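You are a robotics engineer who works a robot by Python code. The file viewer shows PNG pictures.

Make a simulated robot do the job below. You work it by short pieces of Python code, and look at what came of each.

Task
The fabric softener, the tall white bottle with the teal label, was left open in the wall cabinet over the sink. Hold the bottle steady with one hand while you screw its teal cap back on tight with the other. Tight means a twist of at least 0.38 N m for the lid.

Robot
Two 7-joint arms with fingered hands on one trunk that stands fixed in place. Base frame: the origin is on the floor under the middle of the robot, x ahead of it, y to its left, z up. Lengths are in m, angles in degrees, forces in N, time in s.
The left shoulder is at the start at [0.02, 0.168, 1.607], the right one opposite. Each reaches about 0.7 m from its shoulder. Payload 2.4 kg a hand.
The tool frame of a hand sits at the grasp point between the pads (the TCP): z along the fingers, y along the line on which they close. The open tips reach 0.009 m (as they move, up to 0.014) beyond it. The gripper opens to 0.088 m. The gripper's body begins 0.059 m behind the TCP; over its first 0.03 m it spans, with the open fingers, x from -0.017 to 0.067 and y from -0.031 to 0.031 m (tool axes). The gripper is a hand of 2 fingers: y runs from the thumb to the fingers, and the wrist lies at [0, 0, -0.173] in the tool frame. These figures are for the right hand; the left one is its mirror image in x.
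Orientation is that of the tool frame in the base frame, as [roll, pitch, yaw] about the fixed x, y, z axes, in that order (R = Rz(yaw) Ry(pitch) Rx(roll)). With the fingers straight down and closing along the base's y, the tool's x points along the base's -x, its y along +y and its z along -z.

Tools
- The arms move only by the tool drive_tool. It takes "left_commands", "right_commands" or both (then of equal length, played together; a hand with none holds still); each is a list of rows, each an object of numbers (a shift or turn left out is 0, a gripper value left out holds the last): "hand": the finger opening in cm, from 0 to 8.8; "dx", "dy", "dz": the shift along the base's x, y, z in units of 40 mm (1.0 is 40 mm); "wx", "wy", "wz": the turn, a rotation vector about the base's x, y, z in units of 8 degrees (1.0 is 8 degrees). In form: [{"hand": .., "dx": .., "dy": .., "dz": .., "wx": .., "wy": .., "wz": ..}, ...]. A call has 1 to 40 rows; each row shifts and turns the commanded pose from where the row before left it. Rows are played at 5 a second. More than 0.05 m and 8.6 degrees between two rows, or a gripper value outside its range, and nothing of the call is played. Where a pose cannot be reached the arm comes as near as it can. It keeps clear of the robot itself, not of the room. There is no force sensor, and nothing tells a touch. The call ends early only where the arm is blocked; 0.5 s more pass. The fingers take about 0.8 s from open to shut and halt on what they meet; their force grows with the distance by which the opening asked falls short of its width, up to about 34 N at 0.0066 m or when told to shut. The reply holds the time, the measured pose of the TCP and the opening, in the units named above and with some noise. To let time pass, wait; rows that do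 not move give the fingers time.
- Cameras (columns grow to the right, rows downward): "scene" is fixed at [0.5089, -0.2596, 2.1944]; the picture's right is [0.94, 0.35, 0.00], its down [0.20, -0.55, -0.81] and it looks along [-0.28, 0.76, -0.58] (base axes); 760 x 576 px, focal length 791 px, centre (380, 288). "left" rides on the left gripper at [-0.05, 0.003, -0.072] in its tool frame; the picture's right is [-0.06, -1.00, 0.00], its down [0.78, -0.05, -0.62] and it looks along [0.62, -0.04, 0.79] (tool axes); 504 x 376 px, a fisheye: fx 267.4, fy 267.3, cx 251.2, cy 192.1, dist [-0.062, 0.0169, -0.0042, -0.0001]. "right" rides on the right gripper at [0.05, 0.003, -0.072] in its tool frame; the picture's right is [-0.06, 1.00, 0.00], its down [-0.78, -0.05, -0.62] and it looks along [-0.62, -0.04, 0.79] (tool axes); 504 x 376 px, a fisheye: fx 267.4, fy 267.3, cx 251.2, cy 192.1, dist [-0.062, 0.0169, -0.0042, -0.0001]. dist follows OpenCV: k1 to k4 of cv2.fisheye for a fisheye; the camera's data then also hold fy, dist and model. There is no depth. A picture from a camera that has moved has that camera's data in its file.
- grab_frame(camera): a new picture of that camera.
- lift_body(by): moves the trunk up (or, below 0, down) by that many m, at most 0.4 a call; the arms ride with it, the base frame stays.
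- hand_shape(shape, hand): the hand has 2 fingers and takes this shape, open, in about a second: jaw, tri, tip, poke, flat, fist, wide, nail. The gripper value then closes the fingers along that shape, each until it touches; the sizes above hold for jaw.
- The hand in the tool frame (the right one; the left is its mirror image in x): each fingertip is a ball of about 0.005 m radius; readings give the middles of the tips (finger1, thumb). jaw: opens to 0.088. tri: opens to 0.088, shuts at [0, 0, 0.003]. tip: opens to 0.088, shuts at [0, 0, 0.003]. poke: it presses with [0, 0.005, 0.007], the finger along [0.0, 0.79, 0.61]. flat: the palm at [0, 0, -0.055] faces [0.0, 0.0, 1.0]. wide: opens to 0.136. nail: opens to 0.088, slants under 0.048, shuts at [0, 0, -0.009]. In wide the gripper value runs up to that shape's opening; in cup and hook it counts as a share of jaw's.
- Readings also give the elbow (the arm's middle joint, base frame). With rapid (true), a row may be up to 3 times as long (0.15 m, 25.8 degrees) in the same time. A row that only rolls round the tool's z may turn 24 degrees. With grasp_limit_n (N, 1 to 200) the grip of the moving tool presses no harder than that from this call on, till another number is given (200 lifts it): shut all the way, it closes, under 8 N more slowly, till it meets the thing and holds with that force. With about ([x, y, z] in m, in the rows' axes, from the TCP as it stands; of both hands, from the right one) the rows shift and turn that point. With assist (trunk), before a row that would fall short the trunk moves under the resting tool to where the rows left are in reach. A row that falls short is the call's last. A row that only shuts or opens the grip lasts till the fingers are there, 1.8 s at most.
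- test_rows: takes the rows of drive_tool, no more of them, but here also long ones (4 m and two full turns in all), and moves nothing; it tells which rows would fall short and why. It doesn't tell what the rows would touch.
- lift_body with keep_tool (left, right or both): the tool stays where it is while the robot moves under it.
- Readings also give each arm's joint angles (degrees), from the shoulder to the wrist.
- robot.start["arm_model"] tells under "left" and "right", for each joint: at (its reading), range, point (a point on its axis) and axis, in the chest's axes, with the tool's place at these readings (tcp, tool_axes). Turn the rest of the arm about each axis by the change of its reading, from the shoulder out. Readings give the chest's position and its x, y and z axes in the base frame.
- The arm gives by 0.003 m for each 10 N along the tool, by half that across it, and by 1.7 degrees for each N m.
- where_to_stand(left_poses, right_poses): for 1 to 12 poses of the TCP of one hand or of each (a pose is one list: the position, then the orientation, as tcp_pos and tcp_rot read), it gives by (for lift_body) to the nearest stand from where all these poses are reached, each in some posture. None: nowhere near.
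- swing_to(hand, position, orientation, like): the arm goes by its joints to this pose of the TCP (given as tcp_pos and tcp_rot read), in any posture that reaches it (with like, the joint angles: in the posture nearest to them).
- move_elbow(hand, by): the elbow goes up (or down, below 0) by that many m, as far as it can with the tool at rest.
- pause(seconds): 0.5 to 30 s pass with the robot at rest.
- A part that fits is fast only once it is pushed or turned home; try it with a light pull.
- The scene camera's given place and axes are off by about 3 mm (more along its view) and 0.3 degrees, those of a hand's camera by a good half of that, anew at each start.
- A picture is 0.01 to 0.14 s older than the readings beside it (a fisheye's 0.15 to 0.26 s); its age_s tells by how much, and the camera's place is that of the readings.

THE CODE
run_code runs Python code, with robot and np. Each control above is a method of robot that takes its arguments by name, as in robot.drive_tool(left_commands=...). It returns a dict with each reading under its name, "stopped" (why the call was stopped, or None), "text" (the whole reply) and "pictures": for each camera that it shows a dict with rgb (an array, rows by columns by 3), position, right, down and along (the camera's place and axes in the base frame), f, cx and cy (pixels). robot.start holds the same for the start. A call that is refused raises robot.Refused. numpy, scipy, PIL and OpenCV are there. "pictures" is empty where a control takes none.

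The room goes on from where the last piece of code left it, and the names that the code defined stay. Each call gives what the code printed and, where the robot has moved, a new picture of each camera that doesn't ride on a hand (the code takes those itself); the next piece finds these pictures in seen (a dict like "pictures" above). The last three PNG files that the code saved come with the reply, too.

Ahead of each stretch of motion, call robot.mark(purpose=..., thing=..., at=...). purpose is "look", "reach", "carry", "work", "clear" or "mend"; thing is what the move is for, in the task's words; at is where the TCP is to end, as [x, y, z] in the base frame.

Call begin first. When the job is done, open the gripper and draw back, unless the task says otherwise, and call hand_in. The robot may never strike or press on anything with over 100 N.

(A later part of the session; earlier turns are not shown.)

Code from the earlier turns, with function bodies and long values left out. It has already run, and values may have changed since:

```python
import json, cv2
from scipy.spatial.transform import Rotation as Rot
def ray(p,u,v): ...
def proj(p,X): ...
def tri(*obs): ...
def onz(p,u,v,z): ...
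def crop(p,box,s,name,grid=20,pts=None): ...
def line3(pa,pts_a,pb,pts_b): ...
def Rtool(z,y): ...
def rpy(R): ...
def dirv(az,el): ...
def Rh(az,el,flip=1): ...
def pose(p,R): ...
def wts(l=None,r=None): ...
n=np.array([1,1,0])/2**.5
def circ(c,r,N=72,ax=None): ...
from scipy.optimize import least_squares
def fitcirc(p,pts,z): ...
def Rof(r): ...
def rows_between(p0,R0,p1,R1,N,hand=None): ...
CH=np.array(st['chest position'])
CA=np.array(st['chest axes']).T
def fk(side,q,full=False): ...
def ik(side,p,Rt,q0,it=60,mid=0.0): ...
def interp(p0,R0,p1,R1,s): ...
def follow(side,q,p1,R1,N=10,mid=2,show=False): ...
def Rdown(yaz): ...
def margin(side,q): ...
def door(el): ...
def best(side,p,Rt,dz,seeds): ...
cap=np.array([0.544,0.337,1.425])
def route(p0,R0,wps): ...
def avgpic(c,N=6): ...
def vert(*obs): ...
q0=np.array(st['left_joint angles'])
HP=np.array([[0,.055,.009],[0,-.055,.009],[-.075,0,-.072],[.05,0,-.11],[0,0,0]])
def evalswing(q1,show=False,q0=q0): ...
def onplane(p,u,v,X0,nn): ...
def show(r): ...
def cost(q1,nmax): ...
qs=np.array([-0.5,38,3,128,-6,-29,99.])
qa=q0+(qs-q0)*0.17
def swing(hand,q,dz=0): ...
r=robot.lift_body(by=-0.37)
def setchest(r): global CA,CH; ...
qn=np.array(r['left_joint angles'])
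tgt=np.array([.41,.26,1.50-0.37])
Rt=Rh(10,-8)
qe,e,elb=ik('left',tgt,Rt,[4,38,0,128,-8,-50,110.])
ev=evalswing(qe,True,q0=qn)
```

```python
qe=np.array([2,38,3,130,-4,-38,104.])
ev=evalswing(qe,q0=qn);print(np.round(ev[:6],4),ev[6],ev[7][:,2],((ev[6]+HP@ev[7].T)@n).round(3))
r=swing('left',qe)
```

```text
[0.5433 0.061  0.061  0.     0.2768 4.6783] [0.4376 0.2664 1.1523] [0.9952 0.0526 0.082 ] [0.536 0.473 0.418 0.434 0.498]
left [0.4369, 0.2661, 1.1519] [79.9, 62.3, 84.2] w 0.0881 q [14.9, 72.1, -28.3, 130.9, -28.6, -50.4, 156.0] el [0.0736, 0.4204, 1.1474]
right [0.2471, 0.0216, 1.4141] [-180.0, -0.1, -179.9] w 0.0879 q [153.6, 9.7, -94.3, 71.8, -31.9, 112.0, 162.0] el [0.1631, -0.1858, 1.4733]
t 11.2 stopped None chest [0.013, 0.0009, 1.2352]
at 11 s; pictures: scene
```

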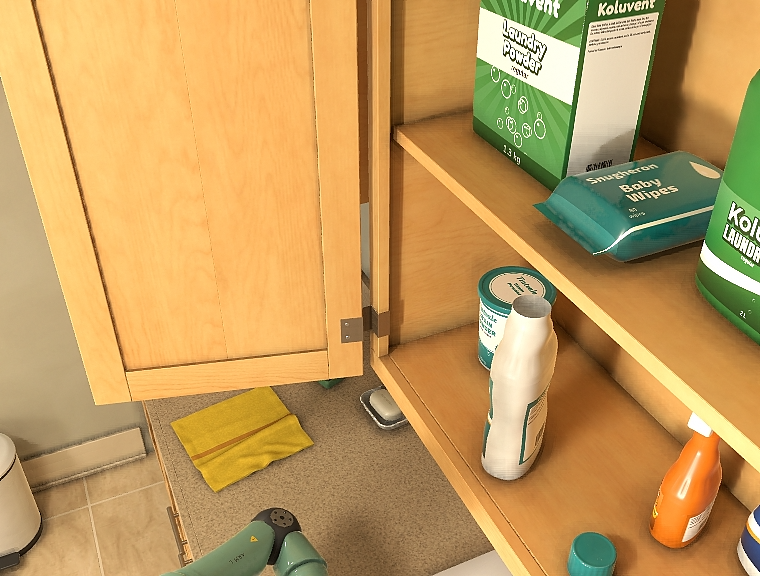

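```python
r=robot.move_elbow(hand='left',by=-0.125);show(r)
print(door(np.array(r['left_elbow'])), ((np.array(r['left_tcp_pos'])+HP@Rof(r['left_tcp_rot']).T)@n).round(3))
```

```text
left [0.437, 0.266, 1.1521] [80.1, 62.4, 84.1] w 0.0881 q [1.5, 39.5, 2.2, 130.8, -5.9, -38.7, 106.8] el [0.0533, 0.3402, 1.0272]
right [0.2472, 0.0213, 1.4142] [-180.0, -0.1, -179.9] w 0.0879 q [153.7, 9.6, -94.3, 71.7, -31.9, 112.0, 162.0] el [0.1631, -0.1858, 1.4733]
t 12.5 stopped None chest [0.0127, 0.0014, 1.2372]
0.14151569999999994 [0.535 0.472 0.417 0.434 0.497]
at 13 s; pictures: scene
```

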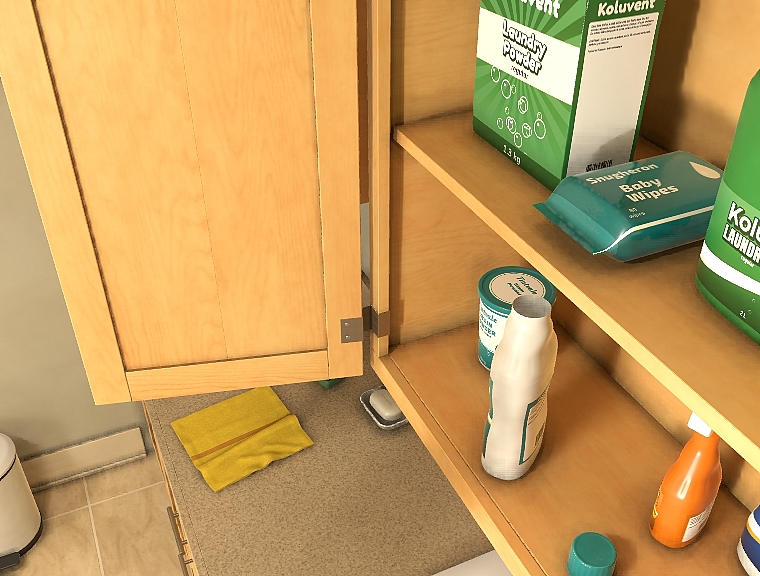

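```python
r=robot.lift_body(by=0.37);show(r);setchest(r);print(door(np.array(r['left_elbow'])))
L1=avgpic('left',4);S1=avgpic('scene',4)
crop(L1,(0,0,504,376),3,'a.png',pts=proj(L1,np.r_[circ([.544,.337,1.44],.024),circ([.544,.337,1.405],.024)]))
```

```text
left [0.437, 0.2677, 1.5208] [80.1, 62.5, 84.2] w 0.0881 q [4.3, 17.0, 12.2, 128.6, 14.2, -39.9, 68.3] el [0.0666, 0.2525, 1.3522]
right [0.2492, 0.023, 1.7827] [-180.0, -0.1, -179.9] w 0.0879 q [147.6, 9.1, -90.3, 70.0, -36.1, 114.0, 163.1] el [0.1643, -0.1817, 1.8349]
t 17.6 stopped None chest [0.0036, 0.0016, 1.6059]
0.22279879999999994
at 18 s; pictures: scene, a.png
```

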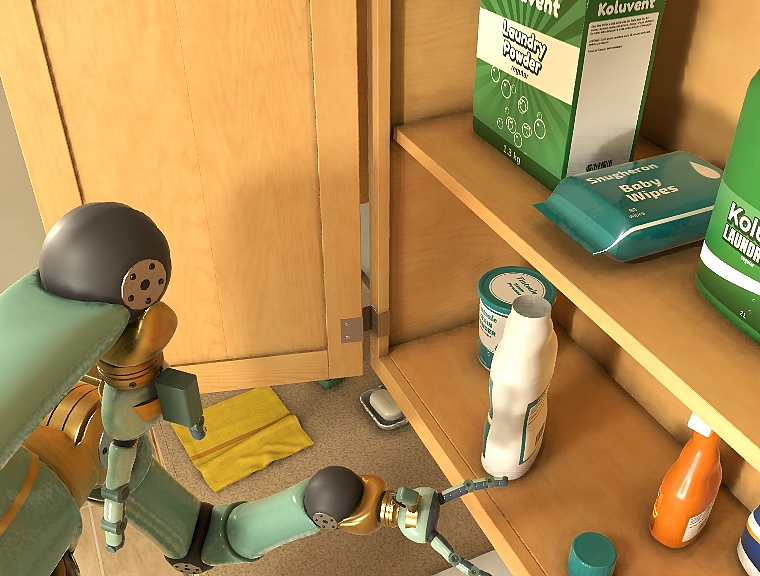

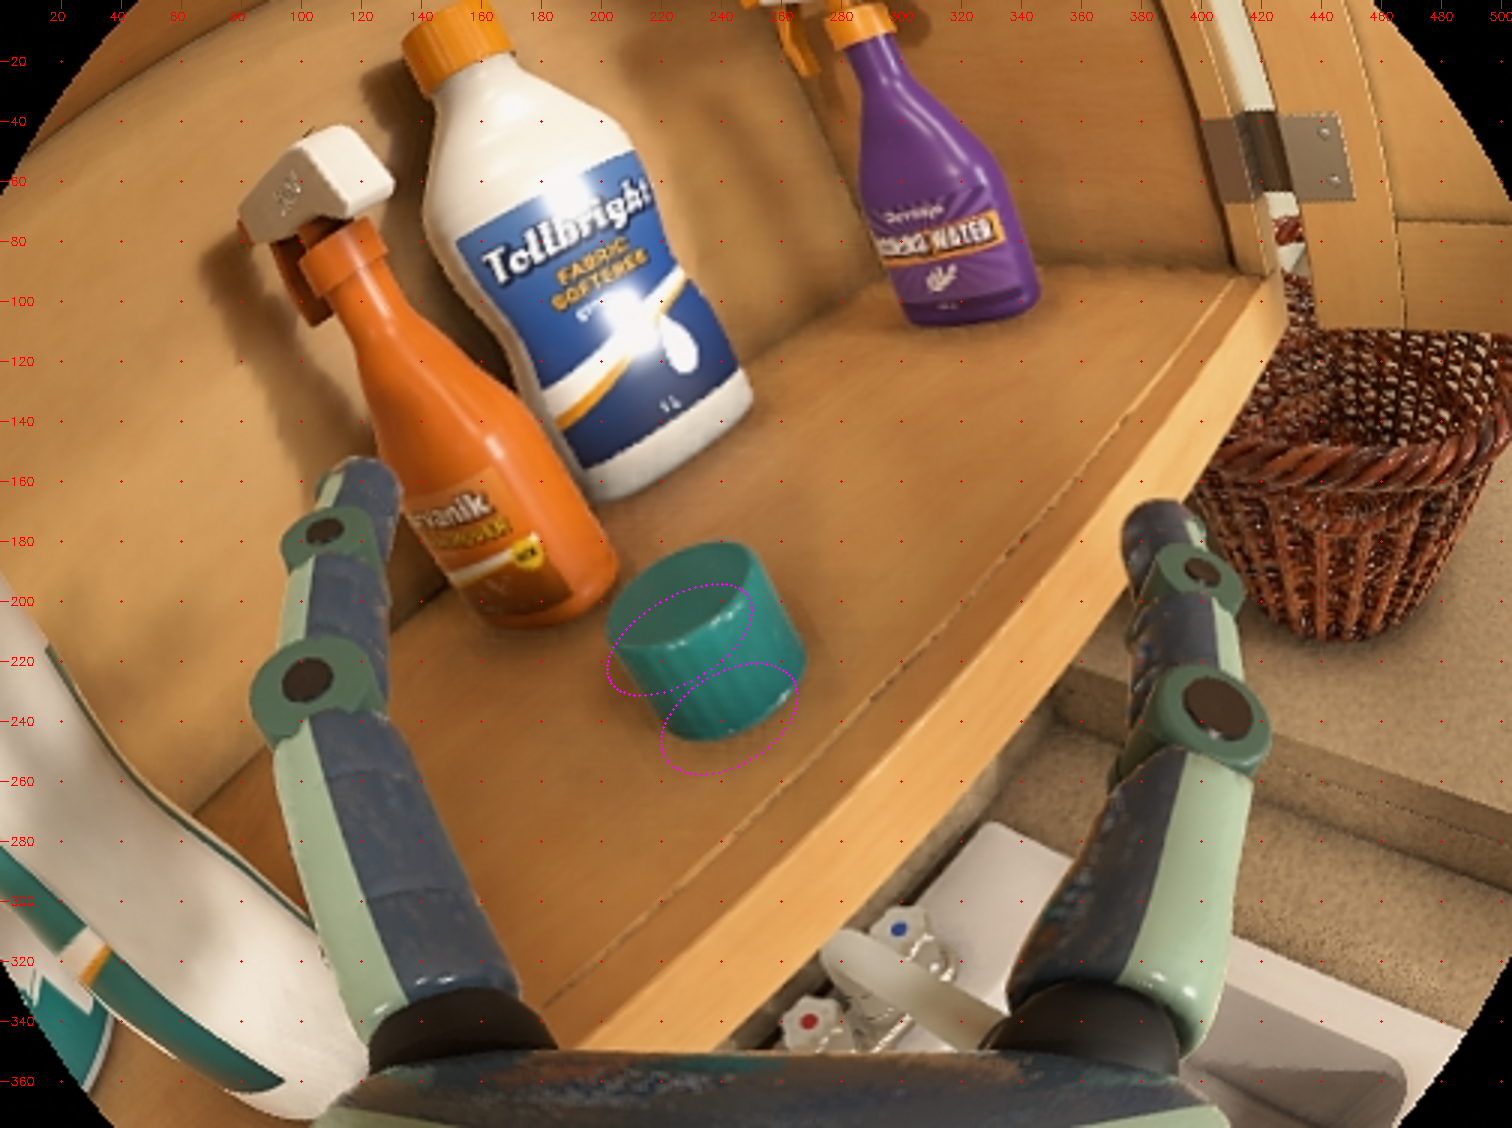

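```python
from scipy.ndimage import map_coordinates, gaussian_filter
def tealness(p):
    a=p['rgb'].astype(float);return (a[...,1]-a[...,0])/(a.sum(2)+30)
def contour_teal(p,seed,thr=None,box=60):
    a=p['rgb'].astype(np.float32);f=a[...,1]-a[...,0]
    u,v=map(int,seed);x0,y0=max(u-box,0),max(v-box,0);sub=f[y0:v+box,x0:u+box]
    big=cv2.resize(sub,None,fx=4,fy=4,interpolation=cv2.INTER_CUBIC)
    m=(big>(thr if thr is not None else -5)).astype(np.uint8)
    nl,lab=cv2.connectedComponents(m);m=(lab==lab[(v-y0)*4,(u-x0)*4]).astype(np.uint8)
    c=max(cv2.findContours(m,cv2.RETR_EXTERNAL,cv2.CHAIN_APPROX_NONE)[0],key=len)[:,0,:].astype(float)
    c=(c+.5)/4-.5+[x0,y0]
    H,W=f.shape;return c[(c[:,1]<H-1.5)&(c[:,0]<W-1.5)][::4]
def cyl_pts(c,ax,rad,h,N=120):
    ax=np.array(ax,float);ax/=np.linalg.norm(ax);e1=np.cross(ax,[1,0.01,0]);e1/=np.linalg.norm(e1);e2=np.cross(ax,e1)
    a=np.linspace(0,2*np.pi,N,endpoint=False);ring=rad*(np.outer(np.cos(a),e1)+np.outer(np.sin(a),e2))
    return np.r_[c+ring,c+ring-h*ax]   # c = top centre
def hull_res(p,P3,pts):
    q=proj(p,P3).astype(np.float64);from scipy.spatial import ConvexHull
    E=ConvexHull(q).equations;return (pts@E[:,:2].T+E[:,2]).max(1)
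cS=contour_teal(S1,(593,550));cL=contour_teal(L1,(235,215))
def f(x):
    P3=cyl_pts(x[:3],[0,0,1],x[3],x[4]);return np.r_[hull_res(S1,P3,cS),hull_res(L1,P3,cL)]
o=least_squares(f,[.544,.33,1.45,.024,.035],loss='soft_l1',x_scale=.001,diff_step=None);print(o.x,np.std(o.fun))
def f2(x):
    P3=cyl_pts(x[:3],[0,0,1],o.x[3],x[3]);return hull_res(L1,P3,cL)
print('left only, same radius',least_squares(f2,o.x[[0,1,2,4]],x_scale=.001).x)
capfit=o.x.copy()
crop(L1,(180,160,290,260),8,'a.png',pts=proj(L1,cyl_pts(o.x[:3],[0,0,1],o.x[3],o.x[4])))
print('front top edge',line3(S1,[(378.5,357),(440,446),(530,575)],L1,[(192,348),(280,265),(350,180),(421,93)]))
print('seam',line3(S1,[(388.5,354.5),(440,425.5),(500,510),(547,575)],L1,[(182,335),(250,276),(297,227),(380,130),(412,93)]))
```

```text
[0.5429 0.3283 1.4543 0.0239 0.0353] 1.0470517995047437
left only, same radius [0.5414 0.3279 1.4556 0.0352]
front top edge (array([0.4626, 0.3087, 1.4279]), array([-0.6928,  0.7204, -0.0336]))
seam (array([0.4766, 0.3244, 1.42  ]), array([ 0.7007, -0.7133,  0.0149]))
at 18 s; pictures: a.png
```

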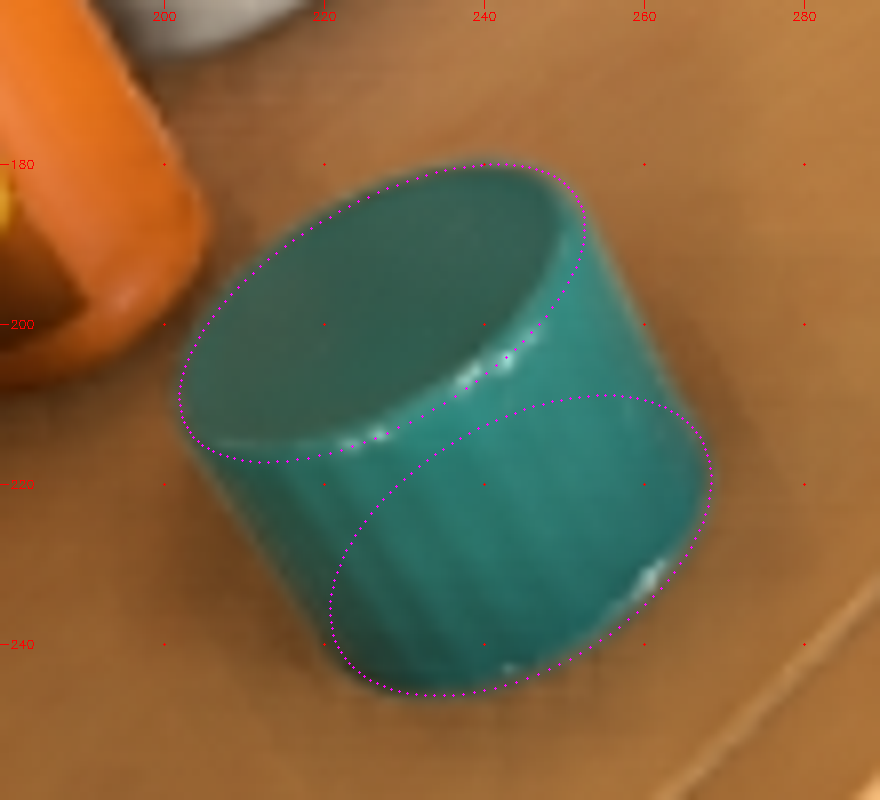

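```python
from scipy.interpolate import CubicSpline, PchipInterpolator
def cur(r,s): return np.array(r[s+'_tcp_pos']),Rof(r[s+'_tcp_rot'])
def ease(s): return s*s*(3-2*s)*0.6+0.4*s
def bez(ctrl,s):
    c=[np.array(x,float) for x in ctrl]
    while len(c)>1:c=[a*(1-s)+b*s for a,b in zip(c[:-1],c[1:])]
    return c[0]
def slerp(R0,R1,s): return Rot.from_rotvec(Rot.from_matrix(R1@R0.T).as_rotvec()*s).as_matrix()@R0
def curve(ctrl,R0,R1,N,r0=0,r1=1):
    out=[]
    for i in range(1,N+1):
        s=i/N;out.append((bez(ctrl,ease(s)),slerp(R0,R1,ease(np.clip((s-r0)/(r1-r0),0,1)))))
    return out
def torows(p0,R0,poses,hand=None):
    rows=[]
    for i,(p,Rr) in enumerate(poses):
        d=(p-p0)/.04;w=np.degrees(Rot.from_matrix(Rr@R0.T).as_rotvec())/8
        row=dict(dx=d[0],dy=d[1],dz=d[2],wx=w[0],wy=w[1],wz=w[2]);row={k:float(v) for k,v in row.items()}
        if hand is not None: row['hand']=float(hand[i] if np.ndim(hand) else hand)
        rows.append(row);p0,R0=p,Rr
    return rows
def rowmax(rows): return round(max(np.linalg.norm([r_.get(k,0) for k in('dx','dy','dz')]) for r_ in rows)*.04,4),round(max(np.linalg.norm([r_.get(k,0) for k in('wx','wy','wz')]) for r_ in rows)*8,2)
ZS=1.42
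capc=np.array([.5420,.3280,1.4385]);Rg=Rh(35,-16);pg=capc+0.002*dirv(35,0)
p0,R0=cur(r,'left')
poses=curve([p0,p0+[.02,.008,-.02],pg-0.06*dirv(35,-20),pg],R0,Rg,12,0,.7)
HB=np.array([[.04,.011,-.068],[.04,-.011,-.068],[.04,.011,-.1],[.017,.03,-.059],[.017,-.03,-.059],[.006,.055,.009],[.006,-.055,.009]])
for p,Rr in poses:
    H=p+HB@Rr.T;print(p,np.round(np.maximum(.549-H@n,H[:,2]-ZS).min(),4),end=' | ')
rows=torows(p0,R0,poses,hand=np.linspace(8.8,7.0,12));print(rowmax(rows))
tx=robot.test_rows(left_commands=rows)['text'];print(tx)
if 'every row is in reach' in tx:
    robot.mark(purpose='reach',thing='teal cap',at=[float(x) for x in pg])
    r=robot.drive_tool(left_commands=rows);show(r)
    L2=avgpic('left',3)
    crop(L2,(0,0,504,376),3,'a.png',pts=proj(L2,cyl_pts(np.array([.542,.328,1.455]),[0,0,1],.0239,.0353)))
```

```text
[0.4398 0.2689 1.518 ] 0.07 | [0.4444 0.2708 1.5134] 0.068 | [0.4508 0.2738 1.507 ] 0.0649 | [0.4591 0.2779 1.4991] 0.0603 | [0.4691 0.2831 1.4898] 0.0544 | [0.4805 0.2893 1.4798] 0.0474 | [0.4928 0.2964 1.4699] 0.0397 | [0.5054 0.304  1.4606] 0.0319 | [0.5175 0.3116 1.4525] 0.0243 | [0.5285 0.3188 1.4461] 0.0178 | [0.5374 0.3248 1.4414] 0.0126 | [0.5436 0.3291 1.4385] 0.0052 | (np.float64(0.0174), np.float64(7.4))
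every row is in reach
left fingertips at the last pose, as now bent (base frame): [[0.518, 0.37, 1.439], [0.575, 0.289, 1.439]]
left [0.5456, 0.3273, 1.4416] [179.5, 74.0, -145.2] w 0.0675 q [32.6, -5.7, 19.7, 90.1, -34.5, -46.2, 105.5] el [0.1875, 0.1507, 1.3913]
right [0.2483, 0.0234, 1.784] [-180.0, -0.1, -179.9] w 0.0879 q [147.8, 9.1, -90.2, 70.0, -35.8, 114.1, 163.3] el [0.1646, -0.1814, 1.8359]
t 20.5 stopped None chest [0.0041, 0.0005, 1.6055]
at 20 s; pictures: scene, a.png
```

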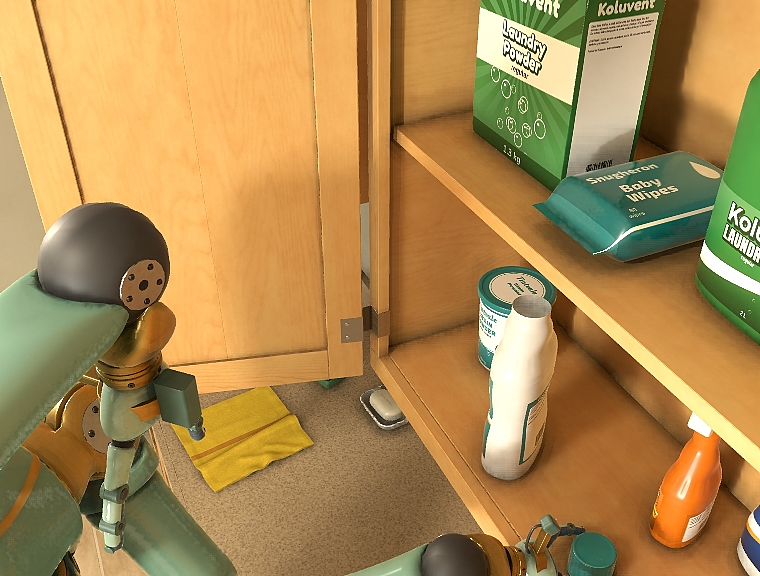

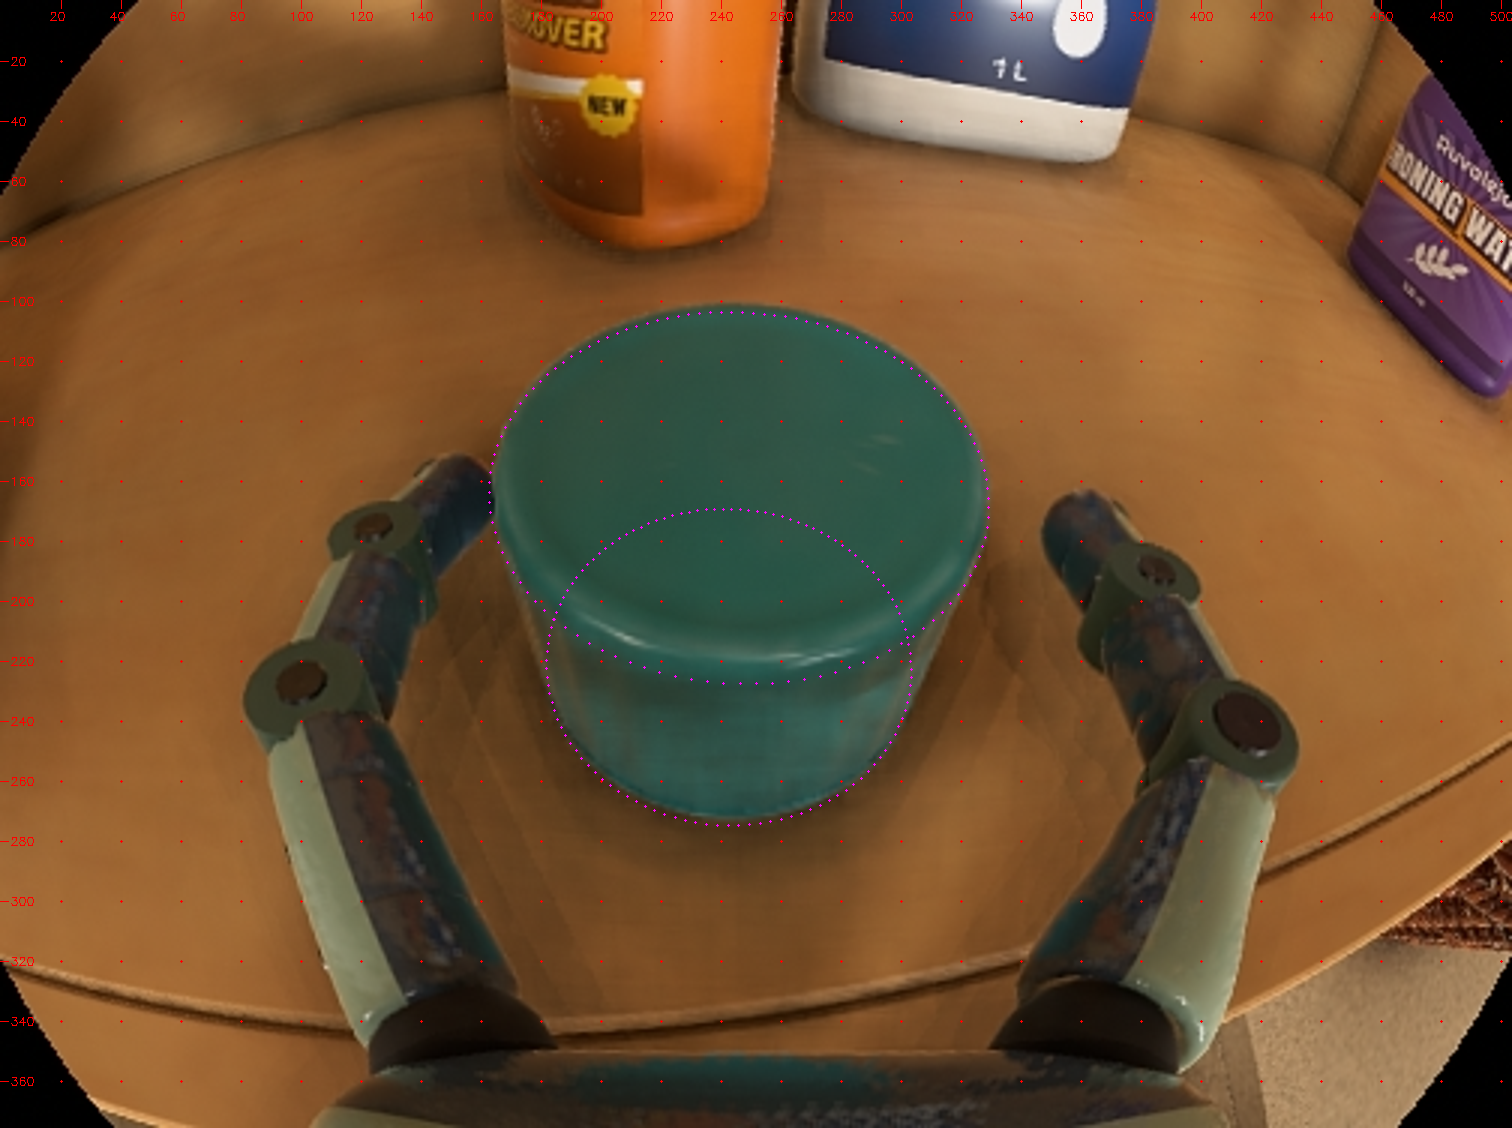

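```python
cL2=contour_teal(L2,(245,160),box=130)
cL2=cL2[~((cL2[:,0]<175)&(cL2[:,1]>145)&(cL2[:,1]<180))]
def f(x):
    P3=cyl_pts(x[:3],[0,0,1],x[3],x[4]);return np.r_[hull_res(L2,P3,cL2),hull_res(L1,P3,cL)]
o=least_squares(f,capfit,loss='soft_l1',x_scale=.001);print(o.x,np.median(np.abs(o.fun)))
capfit2=o.x.copy()
pl,Rl=cur(r,'left')
cc=o.x[:3]-[0,0,o.x[4]/2];print('cap centre in tool',(cc-pl)@Rl, 'world',cc-pl)
for nm,q,xx in [('knuckle',(100,227),-.007),('knuckle',(416,241),-.007),('dip',(124,175),-.006),('dip',(385,189),-.006),('tip',(151,164),0),('tip',(361,176),0),('palm',(250,350),-.015)]:
    print(nm,((onplane(L2,*q,pl+Rl[:,0]*xx,Rl[:,0])-pl)@Rl).round(4))
print(r['left_fingertips'])
```

```text
[0.5434 0.3342 1.4488 0.0304 0.0233] 3.3013946357584985
cap centre in tool [0.0037 0.0069 0.0033] world [-0.0022  0.0069 -0.0045]
knuckle [-0.007   0.0371 -0.0339]
knuckle [-0.007  -0.0413 -0.0348]
dip [-0.006   0.0395 -0.011 ]
dip [-0.006  -0.0413 -0.0116]
tip [0.     0.0364 0.0047]
tip [-0.     -0.0399  0.0039]
palm [-0.015   0.0018 -0.0611]
[[0.0008, 0.0396, 0.003], [0.0003, -0.04, 0.003]]
at 20 s; pictures: none, as the robot has not moved
```

```python
d=0.003*dirv(125,0)+np.array([0,0,-.002])
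rows=[dict(dx=d[0]/.04,dy=d[1]/.04,dz=d[2]/.04,hand=6.0),dict(hand=0.0)]
r=robot.drive_tool(left_commands=rows,grasp_limit_n=20);show(r);print(r['left_fingertips'])
L3=avgpic('left',3)
crop(L3,(100,70,400,300),5,'a.png',pts=proj(L3,cyl_pts(np.array([.5425,.3285,1.4555]),[0,0,1],.0239,.0353)))
```

```text
left [0.5426, 0.331, 1.4375] [179.4, 74.1, -145.4] w 0.0412 q [32.2, -5.4, 20.0, 90.0, -33.9, -45.8, 105.4] el [0.1872, 0.1536, 1.3925]
right [0.2482, 0.0233, 1.7841] [-180.0, -0.1, -179.9] w 0.0879 q [147.8, 9.1, -90.2, 70.0, -35.9, 114.1, 163.3] el [0.1646, -0.1814, 1.8359]
t 22.3 stopped None chest [0.0039, 0.0004, 1.6055]
[[0.0, 0.024, 0.0029], [0.0011, -0.0285, 0.0023]]
at 22 s; pictures: scene, a.png
```

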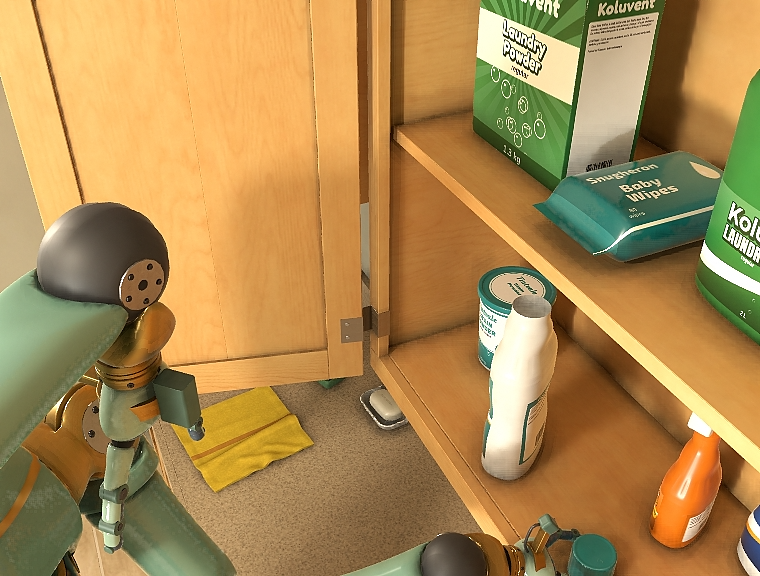

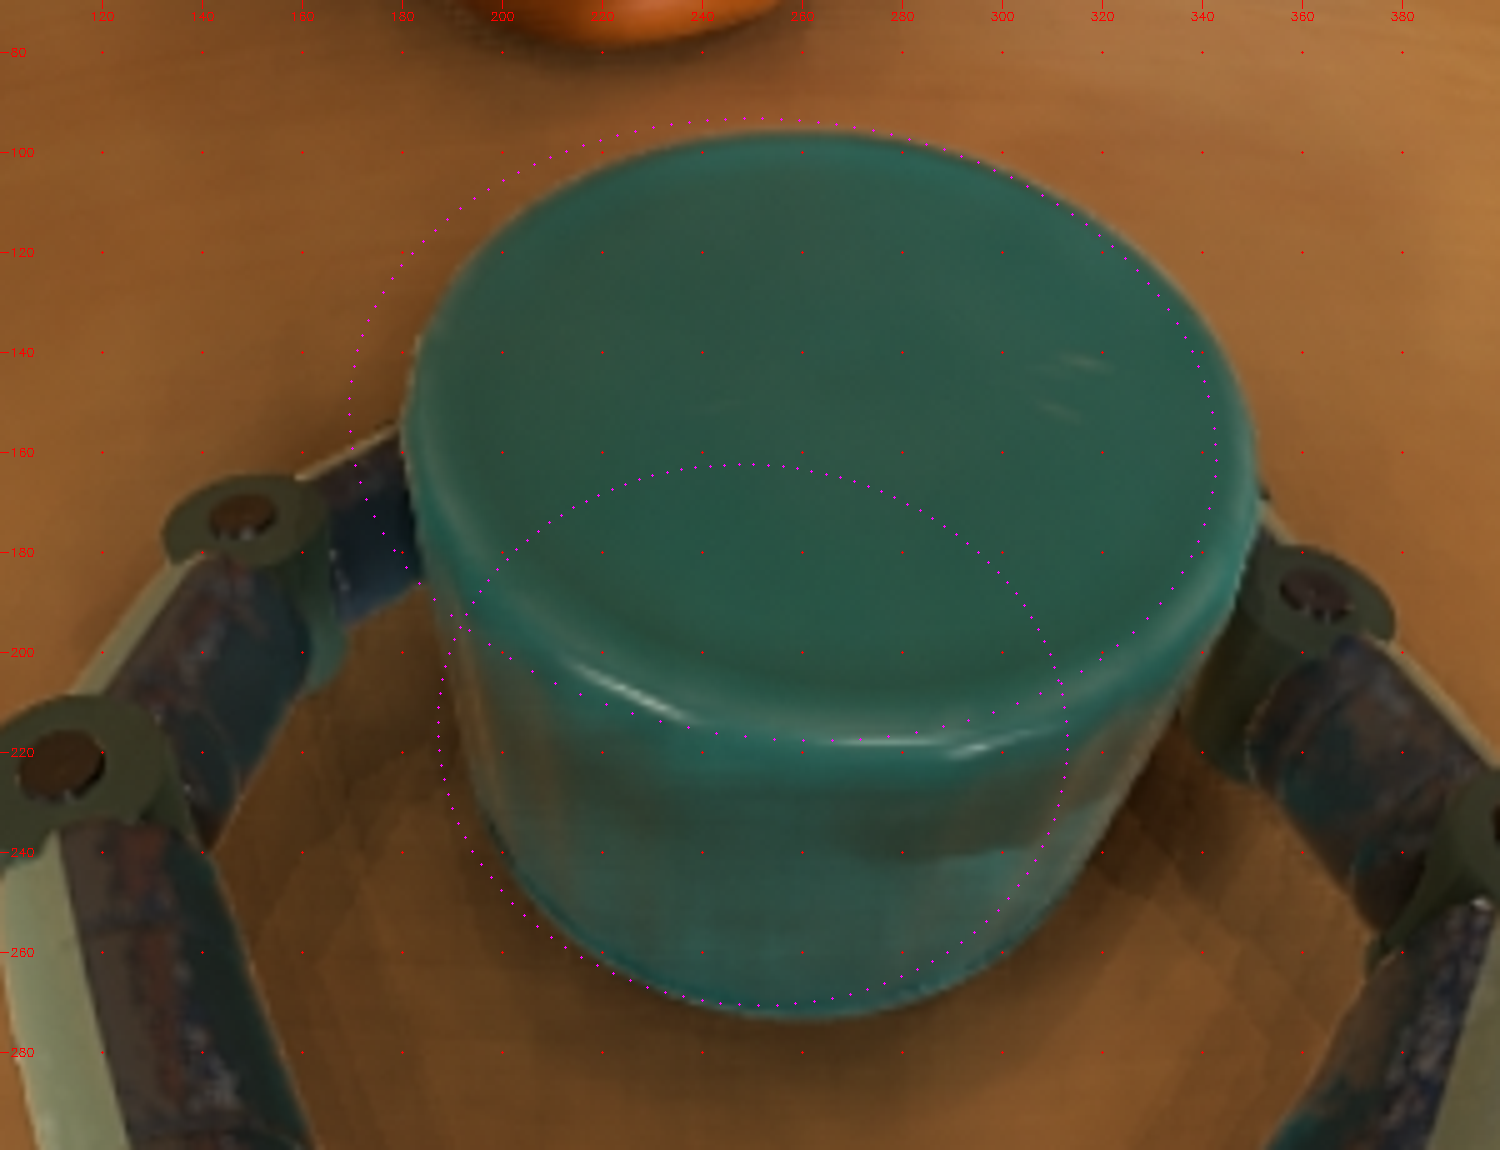

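```python
def Rax(ax,deg): ax=np.array(ax,float);return Rot.from_rotvec(ax/np.linalg.norm(ax)*np.radians(deg)).as_matrix()
cL3=contour_teal(L3,(265,160),box=130,thr=0)
man=np.array([(260,95.3),(230,98.7),(205,110),(188,128),(180.5,152),(186,192),(195,226),(206,249),(225,266),(260,273.8),(290,268),(310,254),(326,226),(351,165),(345,139),(325,116),(295,100.5)])
pl,Rl=cur(r,'left')
for rad in (.023,.0235,.024):
    o=least_squares(lambda x:hull_res(L3,cyl_pts(x[:3],[0,0,1],rad,x[3]),man),[.542,.328,1.455,.035],x_scale=.001);print(rad,o.x,np.abs(o.fun).max(),((o.x[:3]-[0,0,o.x[3]/2])-pl)@Rl)
aL=Rl.T@np.array([0,0,1.]);cLt=np.array([0.0,-0.0022,-0.001])
T_=Rax(np.cross([0,0,1],[-.79,-.61,0]),20);H=np.array([.43,.15,1.485])
RlH=T_@Rh(-5,-16);axH=RlH@aL;plH=H-RlH@cLt
RrH=Rtool(-axH,-RlH[:,2]);prH=H
pr,Rr=cur(r,'right')
N=18
posesL=curve([pl,pl+[-.005,-.005,.05],pl+[-.06,-.09,.05],plH],Rl,RlH,N,.1,1)
prePr=prH+0.04*axH
posesR=curve([pr,pr+[.08,.02,-.04],prePr+0.12*axH+0.03*RlH[:,2],prePr],Rr,RrH,N,0,.95)
def cloud(side,p,Rr,w):
    sx=1 if side=='right' else -1;y=w/2+.005
    B=[(0,s*y,z,.007) for s in(1,-1) for z in(.003,-.011,-.022,-.034)]+[(0,s*.028,-.048,.009) for s in(1,-1)]+[(0,yy,z,.017) for yy in(-.014,0,.014) for z in(-.076,-.095)]+[(sx*.06,0,-.082,.013),(sx*.035,0,-.082,.007),(-sx*.03,0,-.08,.013),(-sx*.03,0,-.093,.013),(0,0,-.135,.033),(0,0,-.173,.034)]
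    B=np.array(B);return p+B[:,:3]@Rr.T,B[:,3]
def gap(a,b): return (np.linalg.norm(a[0][:,None]-b[0][None],axis=2)-a[1][:,None]-b[1][None]).min()
print([round(gap(cloud('left',*a,.05),cloud('right',*b,.064)),3) for a,b in zip(posesL,posesR)],[round(gap(cloud('left',plH,RlH,.05),cloud('right',prH+k*axH,RrH,.064)),4) for k in (.04,.03,.02,.01,0)])
print([round(np.maximum(.549-(p+HB@Q.T)@n,(p+HB@Q.T)[:,2]-ZS).min(),3) for p,Q in posesL])
rl=torows(pl,Rl,posesL);rr=torows(pr,Rr,posesR,hand=np.linspace(8.8,6.4,N));print(rowmax(rl),rowmax(rr))
ext=torows(prePr,RrH,[(prH,RrH)])
print(robot.test_rows(left_commands=rl+[{}],right_commands=rr+ext)['text'])
follow('left',r['left_joint angles'],plH,RlH);follow('right',r['right_joint angles'],prH,RrH);
```

```text
0.023 [0.5416 0.3245 1.4573 0.0348] 2.154149717670691 [-0.0011 -0.0047 -0.005 ]
0.0235 [0.5426 0.3251 1.4563 0.0355] 2.1541497232117877 [-0.     -0.0048 -0.0036]
0.024 [0.5435 0.3256 1.4552 0.0363] 2.154149752608248 [ 0.001  -0.005  -0.0022]
[np.float64(0.328), np.float64(0.315), np.float64(0.3), np.float64(0.281), np.float64(0.26), np.float64(0.236), np.float64(0.211), np.float64(0.185), np.float64(0.16), np.float64(0.137), np.float64(0.117), np.float64(0.083), np.float64(0.052), np.float64(0.026), np.float64(0.009), np.float64(0.005), np.float64(0.005), np.float64(0.005)] [np.float64(0.0052), np.float64(0.0092), np.float64(0.0114), np.float64(0.0112), np.float64(0.0111)]
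[np.float64(0.005), np.float64(0.007), np.float64(0.012), np.float64(0.017), np.float64(0.021), np.float64(0.026), np.float64(0.035), np.float64(0.046), np.float64(0.049), np.float64(0.051), np.float64(0.057), np.float64(0.066), np.float64(0.068), np.float64(0.069), np.float64(0.07), np.float64(0.072), np.float64(0.082), np.float64(0.09)]
(np.float64(0.0189), np.float64(3.57)) (np.float64(0.0266), np.float64(6.59))
every row is in reach
left fingertips at the last pose, as now bent (base frame): [[0.435, 0.175, 1.491], [0.432, 0.123, 1.479]]
right fingertips at the last pose, as now bent (base frame): [[0.382, 0.155, 1.47], [0.476, 0.143, 1.495]]
   left [  3.  12.  -8. 131.  -6. -45.  93.] 0.0 [0.0621 0.218  1.3425] door 0.25
   right [ 105.   -6. -103.   68.  -83.   67.   79.] 0.0 [ 0.2791 -0.1131  1.6698] door 0.645
at 22 s; pictures: scene
```

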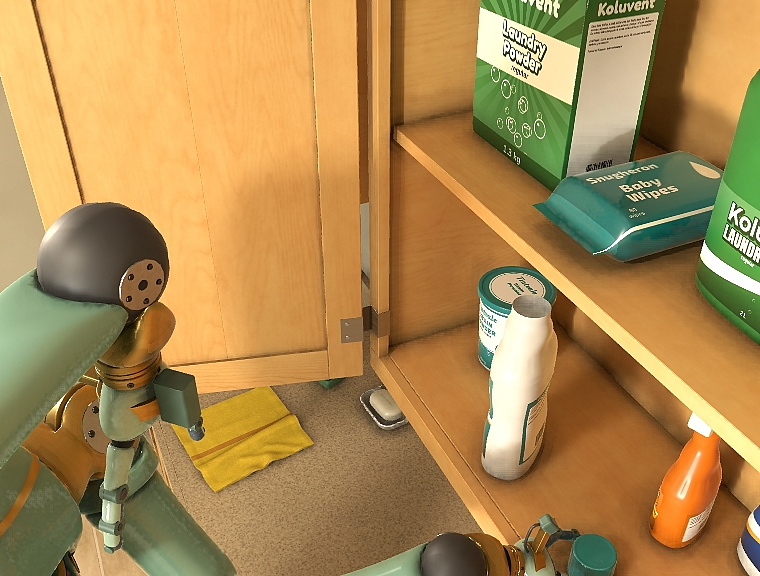

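```python
cLt=np.array([0.0,-0.0030,-0.0035]);plH=H-RlH@cLt
RrH=Rax(axH,20)@Rtool(-axH,-RlH[:,2]);fw=RlH[:,2]-axH*(RlH[:,2]@axH);fw/=np.linalg.norm(fw)
prePr=H+0.04*axH+0.008*fw
posesL=curve([pl,pl+[-.005,-.005,.05],pl+[-.06,-.09,.05],plH],Rl,RlH,16,.1,1);posesL+=[posesL[-1]]*2
posesR=curve([pr,pr+[.08,.02,-.04],prePr+0.12*axH+0.04*fw,prePr],Rr,RrH,N,0,.95)
print([float(round(gap(cloud('left',*a,.05),cloud('right',*b,.064)),3)) for a,b in zip(posesL,posesR)],[round(gap(cloud('left',plH,RlH,.05),cloud('right',H+k*axH,RrH,.064)),4) for k in (.04,.03,.02,.01,0)])
rl=torows(pl,Rl,posesL);rr=torows(pr,Rr,posesR,hand=np.linspace(8.8,6.6,N));print(rowmax(rl),rowmax(rr))
tx=robot.test_rows(left_commands=rl,right_commands=rr)['text'];print(tx)
if 'every row is in reach' in tx:
    robot.mark(purpose='carry',thing='teal cap',at=[float(x) for x in plH])
    r=robot.drive_tool(left_commands=rl,right_commands=rr);show(r);print(r['left_fingertips'],r['right_fingertips'],plH,prePr)
    L4=avgpic('left',3);R4=avgpic('right',3)
    pl,Rl=cur(r,'left');cc=pl+Rl@cLt;ax=Rl@aL;P3=cyl_pts(cc+.0177*ax,ax,.0235,.0355)
    crop(L4,(0,0,504,376),3,'a.png',pts=proj(L4,P3));crop(R4,(0,0,504,376),3,'b.png',pts=proj(R4,P3))
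```

```text
[0.328, 0.315, 0.299, 0.28, 0.258, 0.235, 0.21, 0.187, 0.164, 0.142, 0.107, 0.074, 0.047, 0.028, 0.021, 0.021, 0.019, 0.016] [np.float64(0.0093), np.float64(0.0049), np.float64(-0.0005), np.float64(-0.0004), np.float64(-0.0012)]
(np.float64(0.021), np.float64(4.02)) (np.float64(0.0266), np.float64(8.07))
every row is in reach
left fingertips at the last pose, as now bent (base frame): [[0.438, 0.175, 1.491], [0.435, 0.124, 1.479]]
right fingertips at the last pose, as now bent (base frame): [[0.38, 0.129, 1.506], [0.471, 0.151, 1.538]]
left [0.4338, 0.1519, 1.4846] [94.7, 76.7, 91.3] w 0.0406 q [2.2, 4.8, -4.3, 131.5, -1.1, -44.3, 82.7] el [0.0594, 0.1901, 1.3396]
right [0.4252, 0.1381, 1.5255] [-161.9, 7.6, -73.7] w 0.0649 q [111.1, -2.5, -101.2, 72.3, -77.8, 69.3, 59.3] el [0.2724, -0.1298, 1.6955]
t 27.1 stopped None chest [0.0048, 0.001, 1.6064]
[[-0.0005, 0.0253, 0.0033], [-0.0005, -0.0284, 0.0034]] [[0.0, 0.0383, 0.0027], [-0.0007, -0.0398, 0.0035]] [0.4337 0.1527 1.4856] [0.4269 0.1408 1.5246]
at 27 s; pictures: scene, a.png, b.png
```

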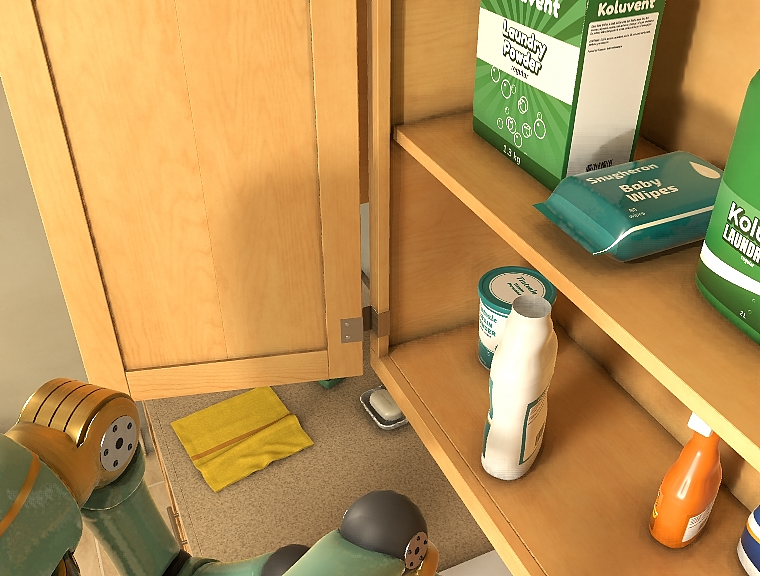

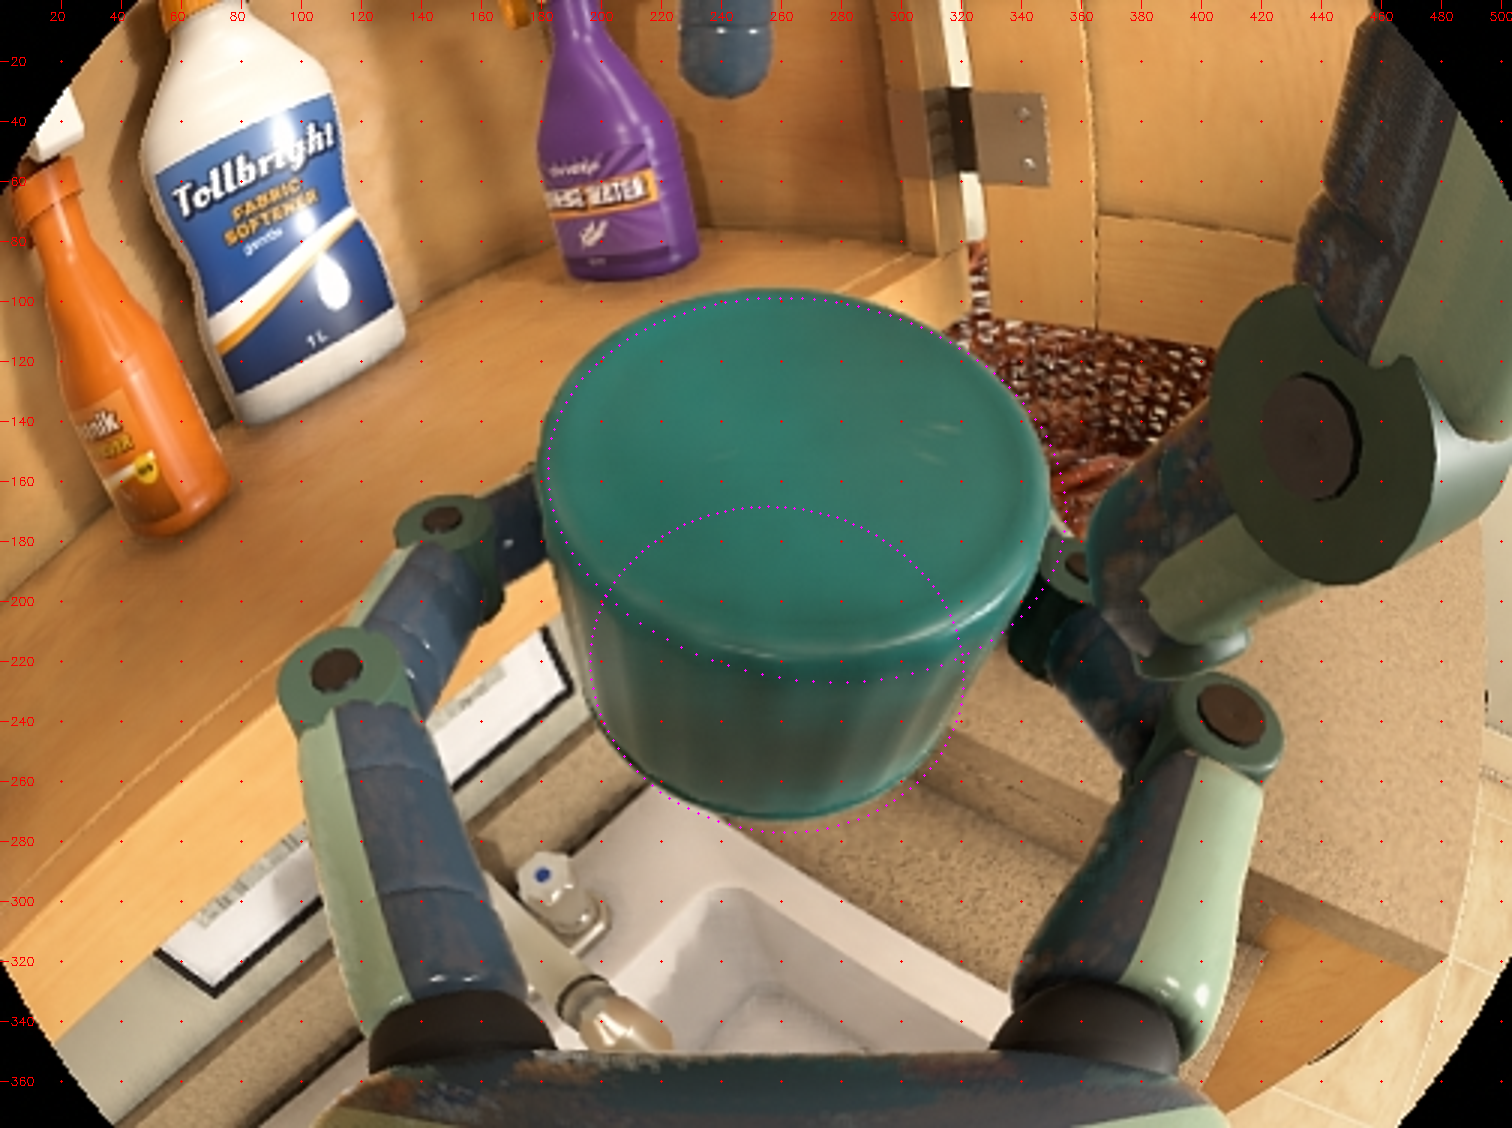

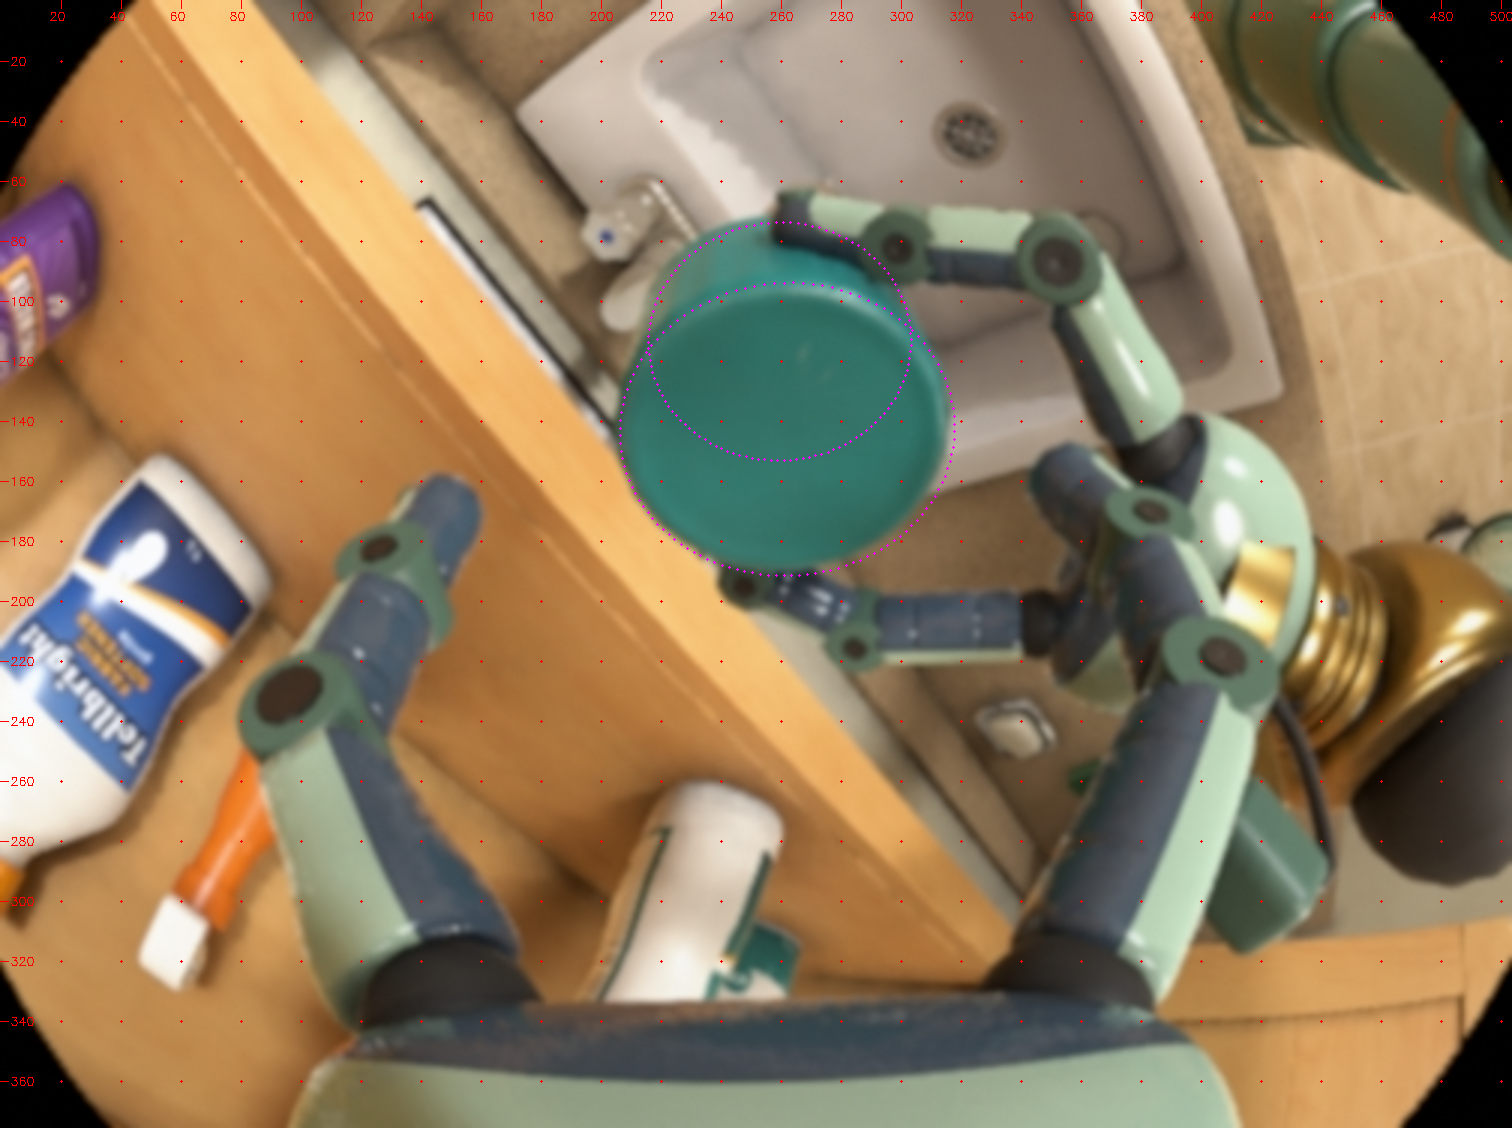

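```python
pl,Rl=cur(r,'left');pr,Rr=cur(r,'right')
cLt=np.array([0.0,-0.0022,-0.0025]);cc=pl+Rl@cLt;ax=Rl@aL
# left finger joints as held, from the left picture
JL=[((onplane(L4,*q,pl+Rl[:,0]*xx,Rl[:,0])-pl)@Rl) for q,xx in [((111.5,223),-.007),((409.5,237),-.007),((147,172.5),-.006),((360,188),-.006)]];print(np.round(JL,4))
def cloudL(p,Rr):
    B=[]
    for s,kn,dp in((1,.0345,.031),(-1,.036,.033)):
        pts=np.array([(0,s*.026,.003),(0,s*dp,-.011),(0,s*kn,-.034),(0,s*.02,-.058)])
        for a,b,ra in zip(pts[:-1],pts[1:],(.0055,.006,.007)):
            B+=[(*(a+(b-a)*u),ra) for u in np.linspace(0,1,6)]
    B+=[(0,yy,z,.017) for yy in(-.014,0,.014) for z in(-.076,-.095)]+[(-.06,0,-.082,.013),(-.035,0,-.082,.007)]
    B=np.array(B);return p+B[:,:3]@Rr.T,B[:,3]
for rot in (-10,0,5,10,20):
    Q=Rax(ax,rot)@Rtool(-ax,-Rl[:,2])
    print(rot,[float(round(gap(cloudL(pl,Rl),cloud('right',cc+k*ax,Q,.062)),4)) for k in (.04,.03,.02,.01,0)])
print('right TCP from cap, in right axes',(pr-cc)@Rr)
```

```text
[[-0.007   0.0359 -0.0299]
 [-0.007  -0.0406 -0.0306]
 [-0.006   0.0337 -0.0065]
 [-0.006  -0.0323 -0.0086]]
-10 [0.0055, 0.0093, 0.0093, 0.0101, 0.0093]
0 [0.0047, 0.0087, 0.0108, 0.0108, 0.0107]
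5 [0.0053, 0.0092, 0.0083, 0.0091, 0.0082]
10 [0.0065, 0.0098, 0.0061, 0.0067, 0.006]
20 [0.0104, 0.0074, 0.0024, 0.0027, 0.0018]
right TCP from cap, in right axes [ 0.0041 -0.0045 -0.043 ]
at 27 s; pictures: none, as the robot has not moved
```

```python
Q=Rax(ax,4)@Rtool(-ax,-Rl[:,2]);tg=cc+0.0005*ax
poses=curve([pr,tg+0.022*ax,tg],Rr,Q,6,0.05,.75)
print([float(round(gap(cloudL(pl,Rl),cloud('right',*b,.064)),4)) for b in poses])
rows=torows(pr,Rr,poses,hand=[6.6,6.5,6.4,6.3,6.2,6.2]);print(rowmax(rows))
tx=robot.test_rows(right_commands=rows)['text'];print(tx)
if 'every row is in reach' in tx:
    robot.mark(purpose='reach',thing='teal cap',at=[float(x) for x in tg])
    r=robot.drive_tool(right_commands=rows);show(r)
    pl,Rl=cur(r,'left');pr,Rr=cur(r,'right');cc=pl+Rl@cLt;ax=Rl@aL
    print('cap in right tool',(cc-pr)@Rr,ax@Rr)
    L4=avgpic('left',3);R4=avgpic('right',3);P3=cyl_pts(cc+.0177*ax,ax,.0235,.0355)
    crop(L4,(0,0,504,376),3,'a.png',pts=proj(L4,P3));crop(R4,(0,0,504,376),3,'b.png',pts=proj(R4,P3))
```

```text
[0.0144, 0.0098, 0.0067, 0.0078, 0.0081, 0.008]
(np.float64(0.0091), np.float64(4.96))
every row is in reach
right fingertips at the last pose, as now bent (base frame): [[0.395, 0.153, 1.472], [0.469, 0.149, 1.492]]
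left [0.4339, 0.1522, 1.4846] [94.7, 76.7, 91.3] w 0.0406 q [2.2, 4.8, -4.3, 131.5, -1.1, -44.4, 82.7] el [0.0594, 0.1901, 1.3396]
right [0.4307, 0.15, 1.4849] [-164.2, 11.9, -89.9] w 0.0629 q [107.1, -6.0, -105.1, 69.5, -80.3, 65.0, 76.5] el [0.2794, -0.1128, 1.6785]
t 28.7 stopped None chest [0.0049, 0.0013, 1.6064]
cap in right tool [-0.     -0.0003  0.0009] [ 0.0037 -0.0038 -1.    ]
at 29 s; pictures: scene, a.png, b.png
```

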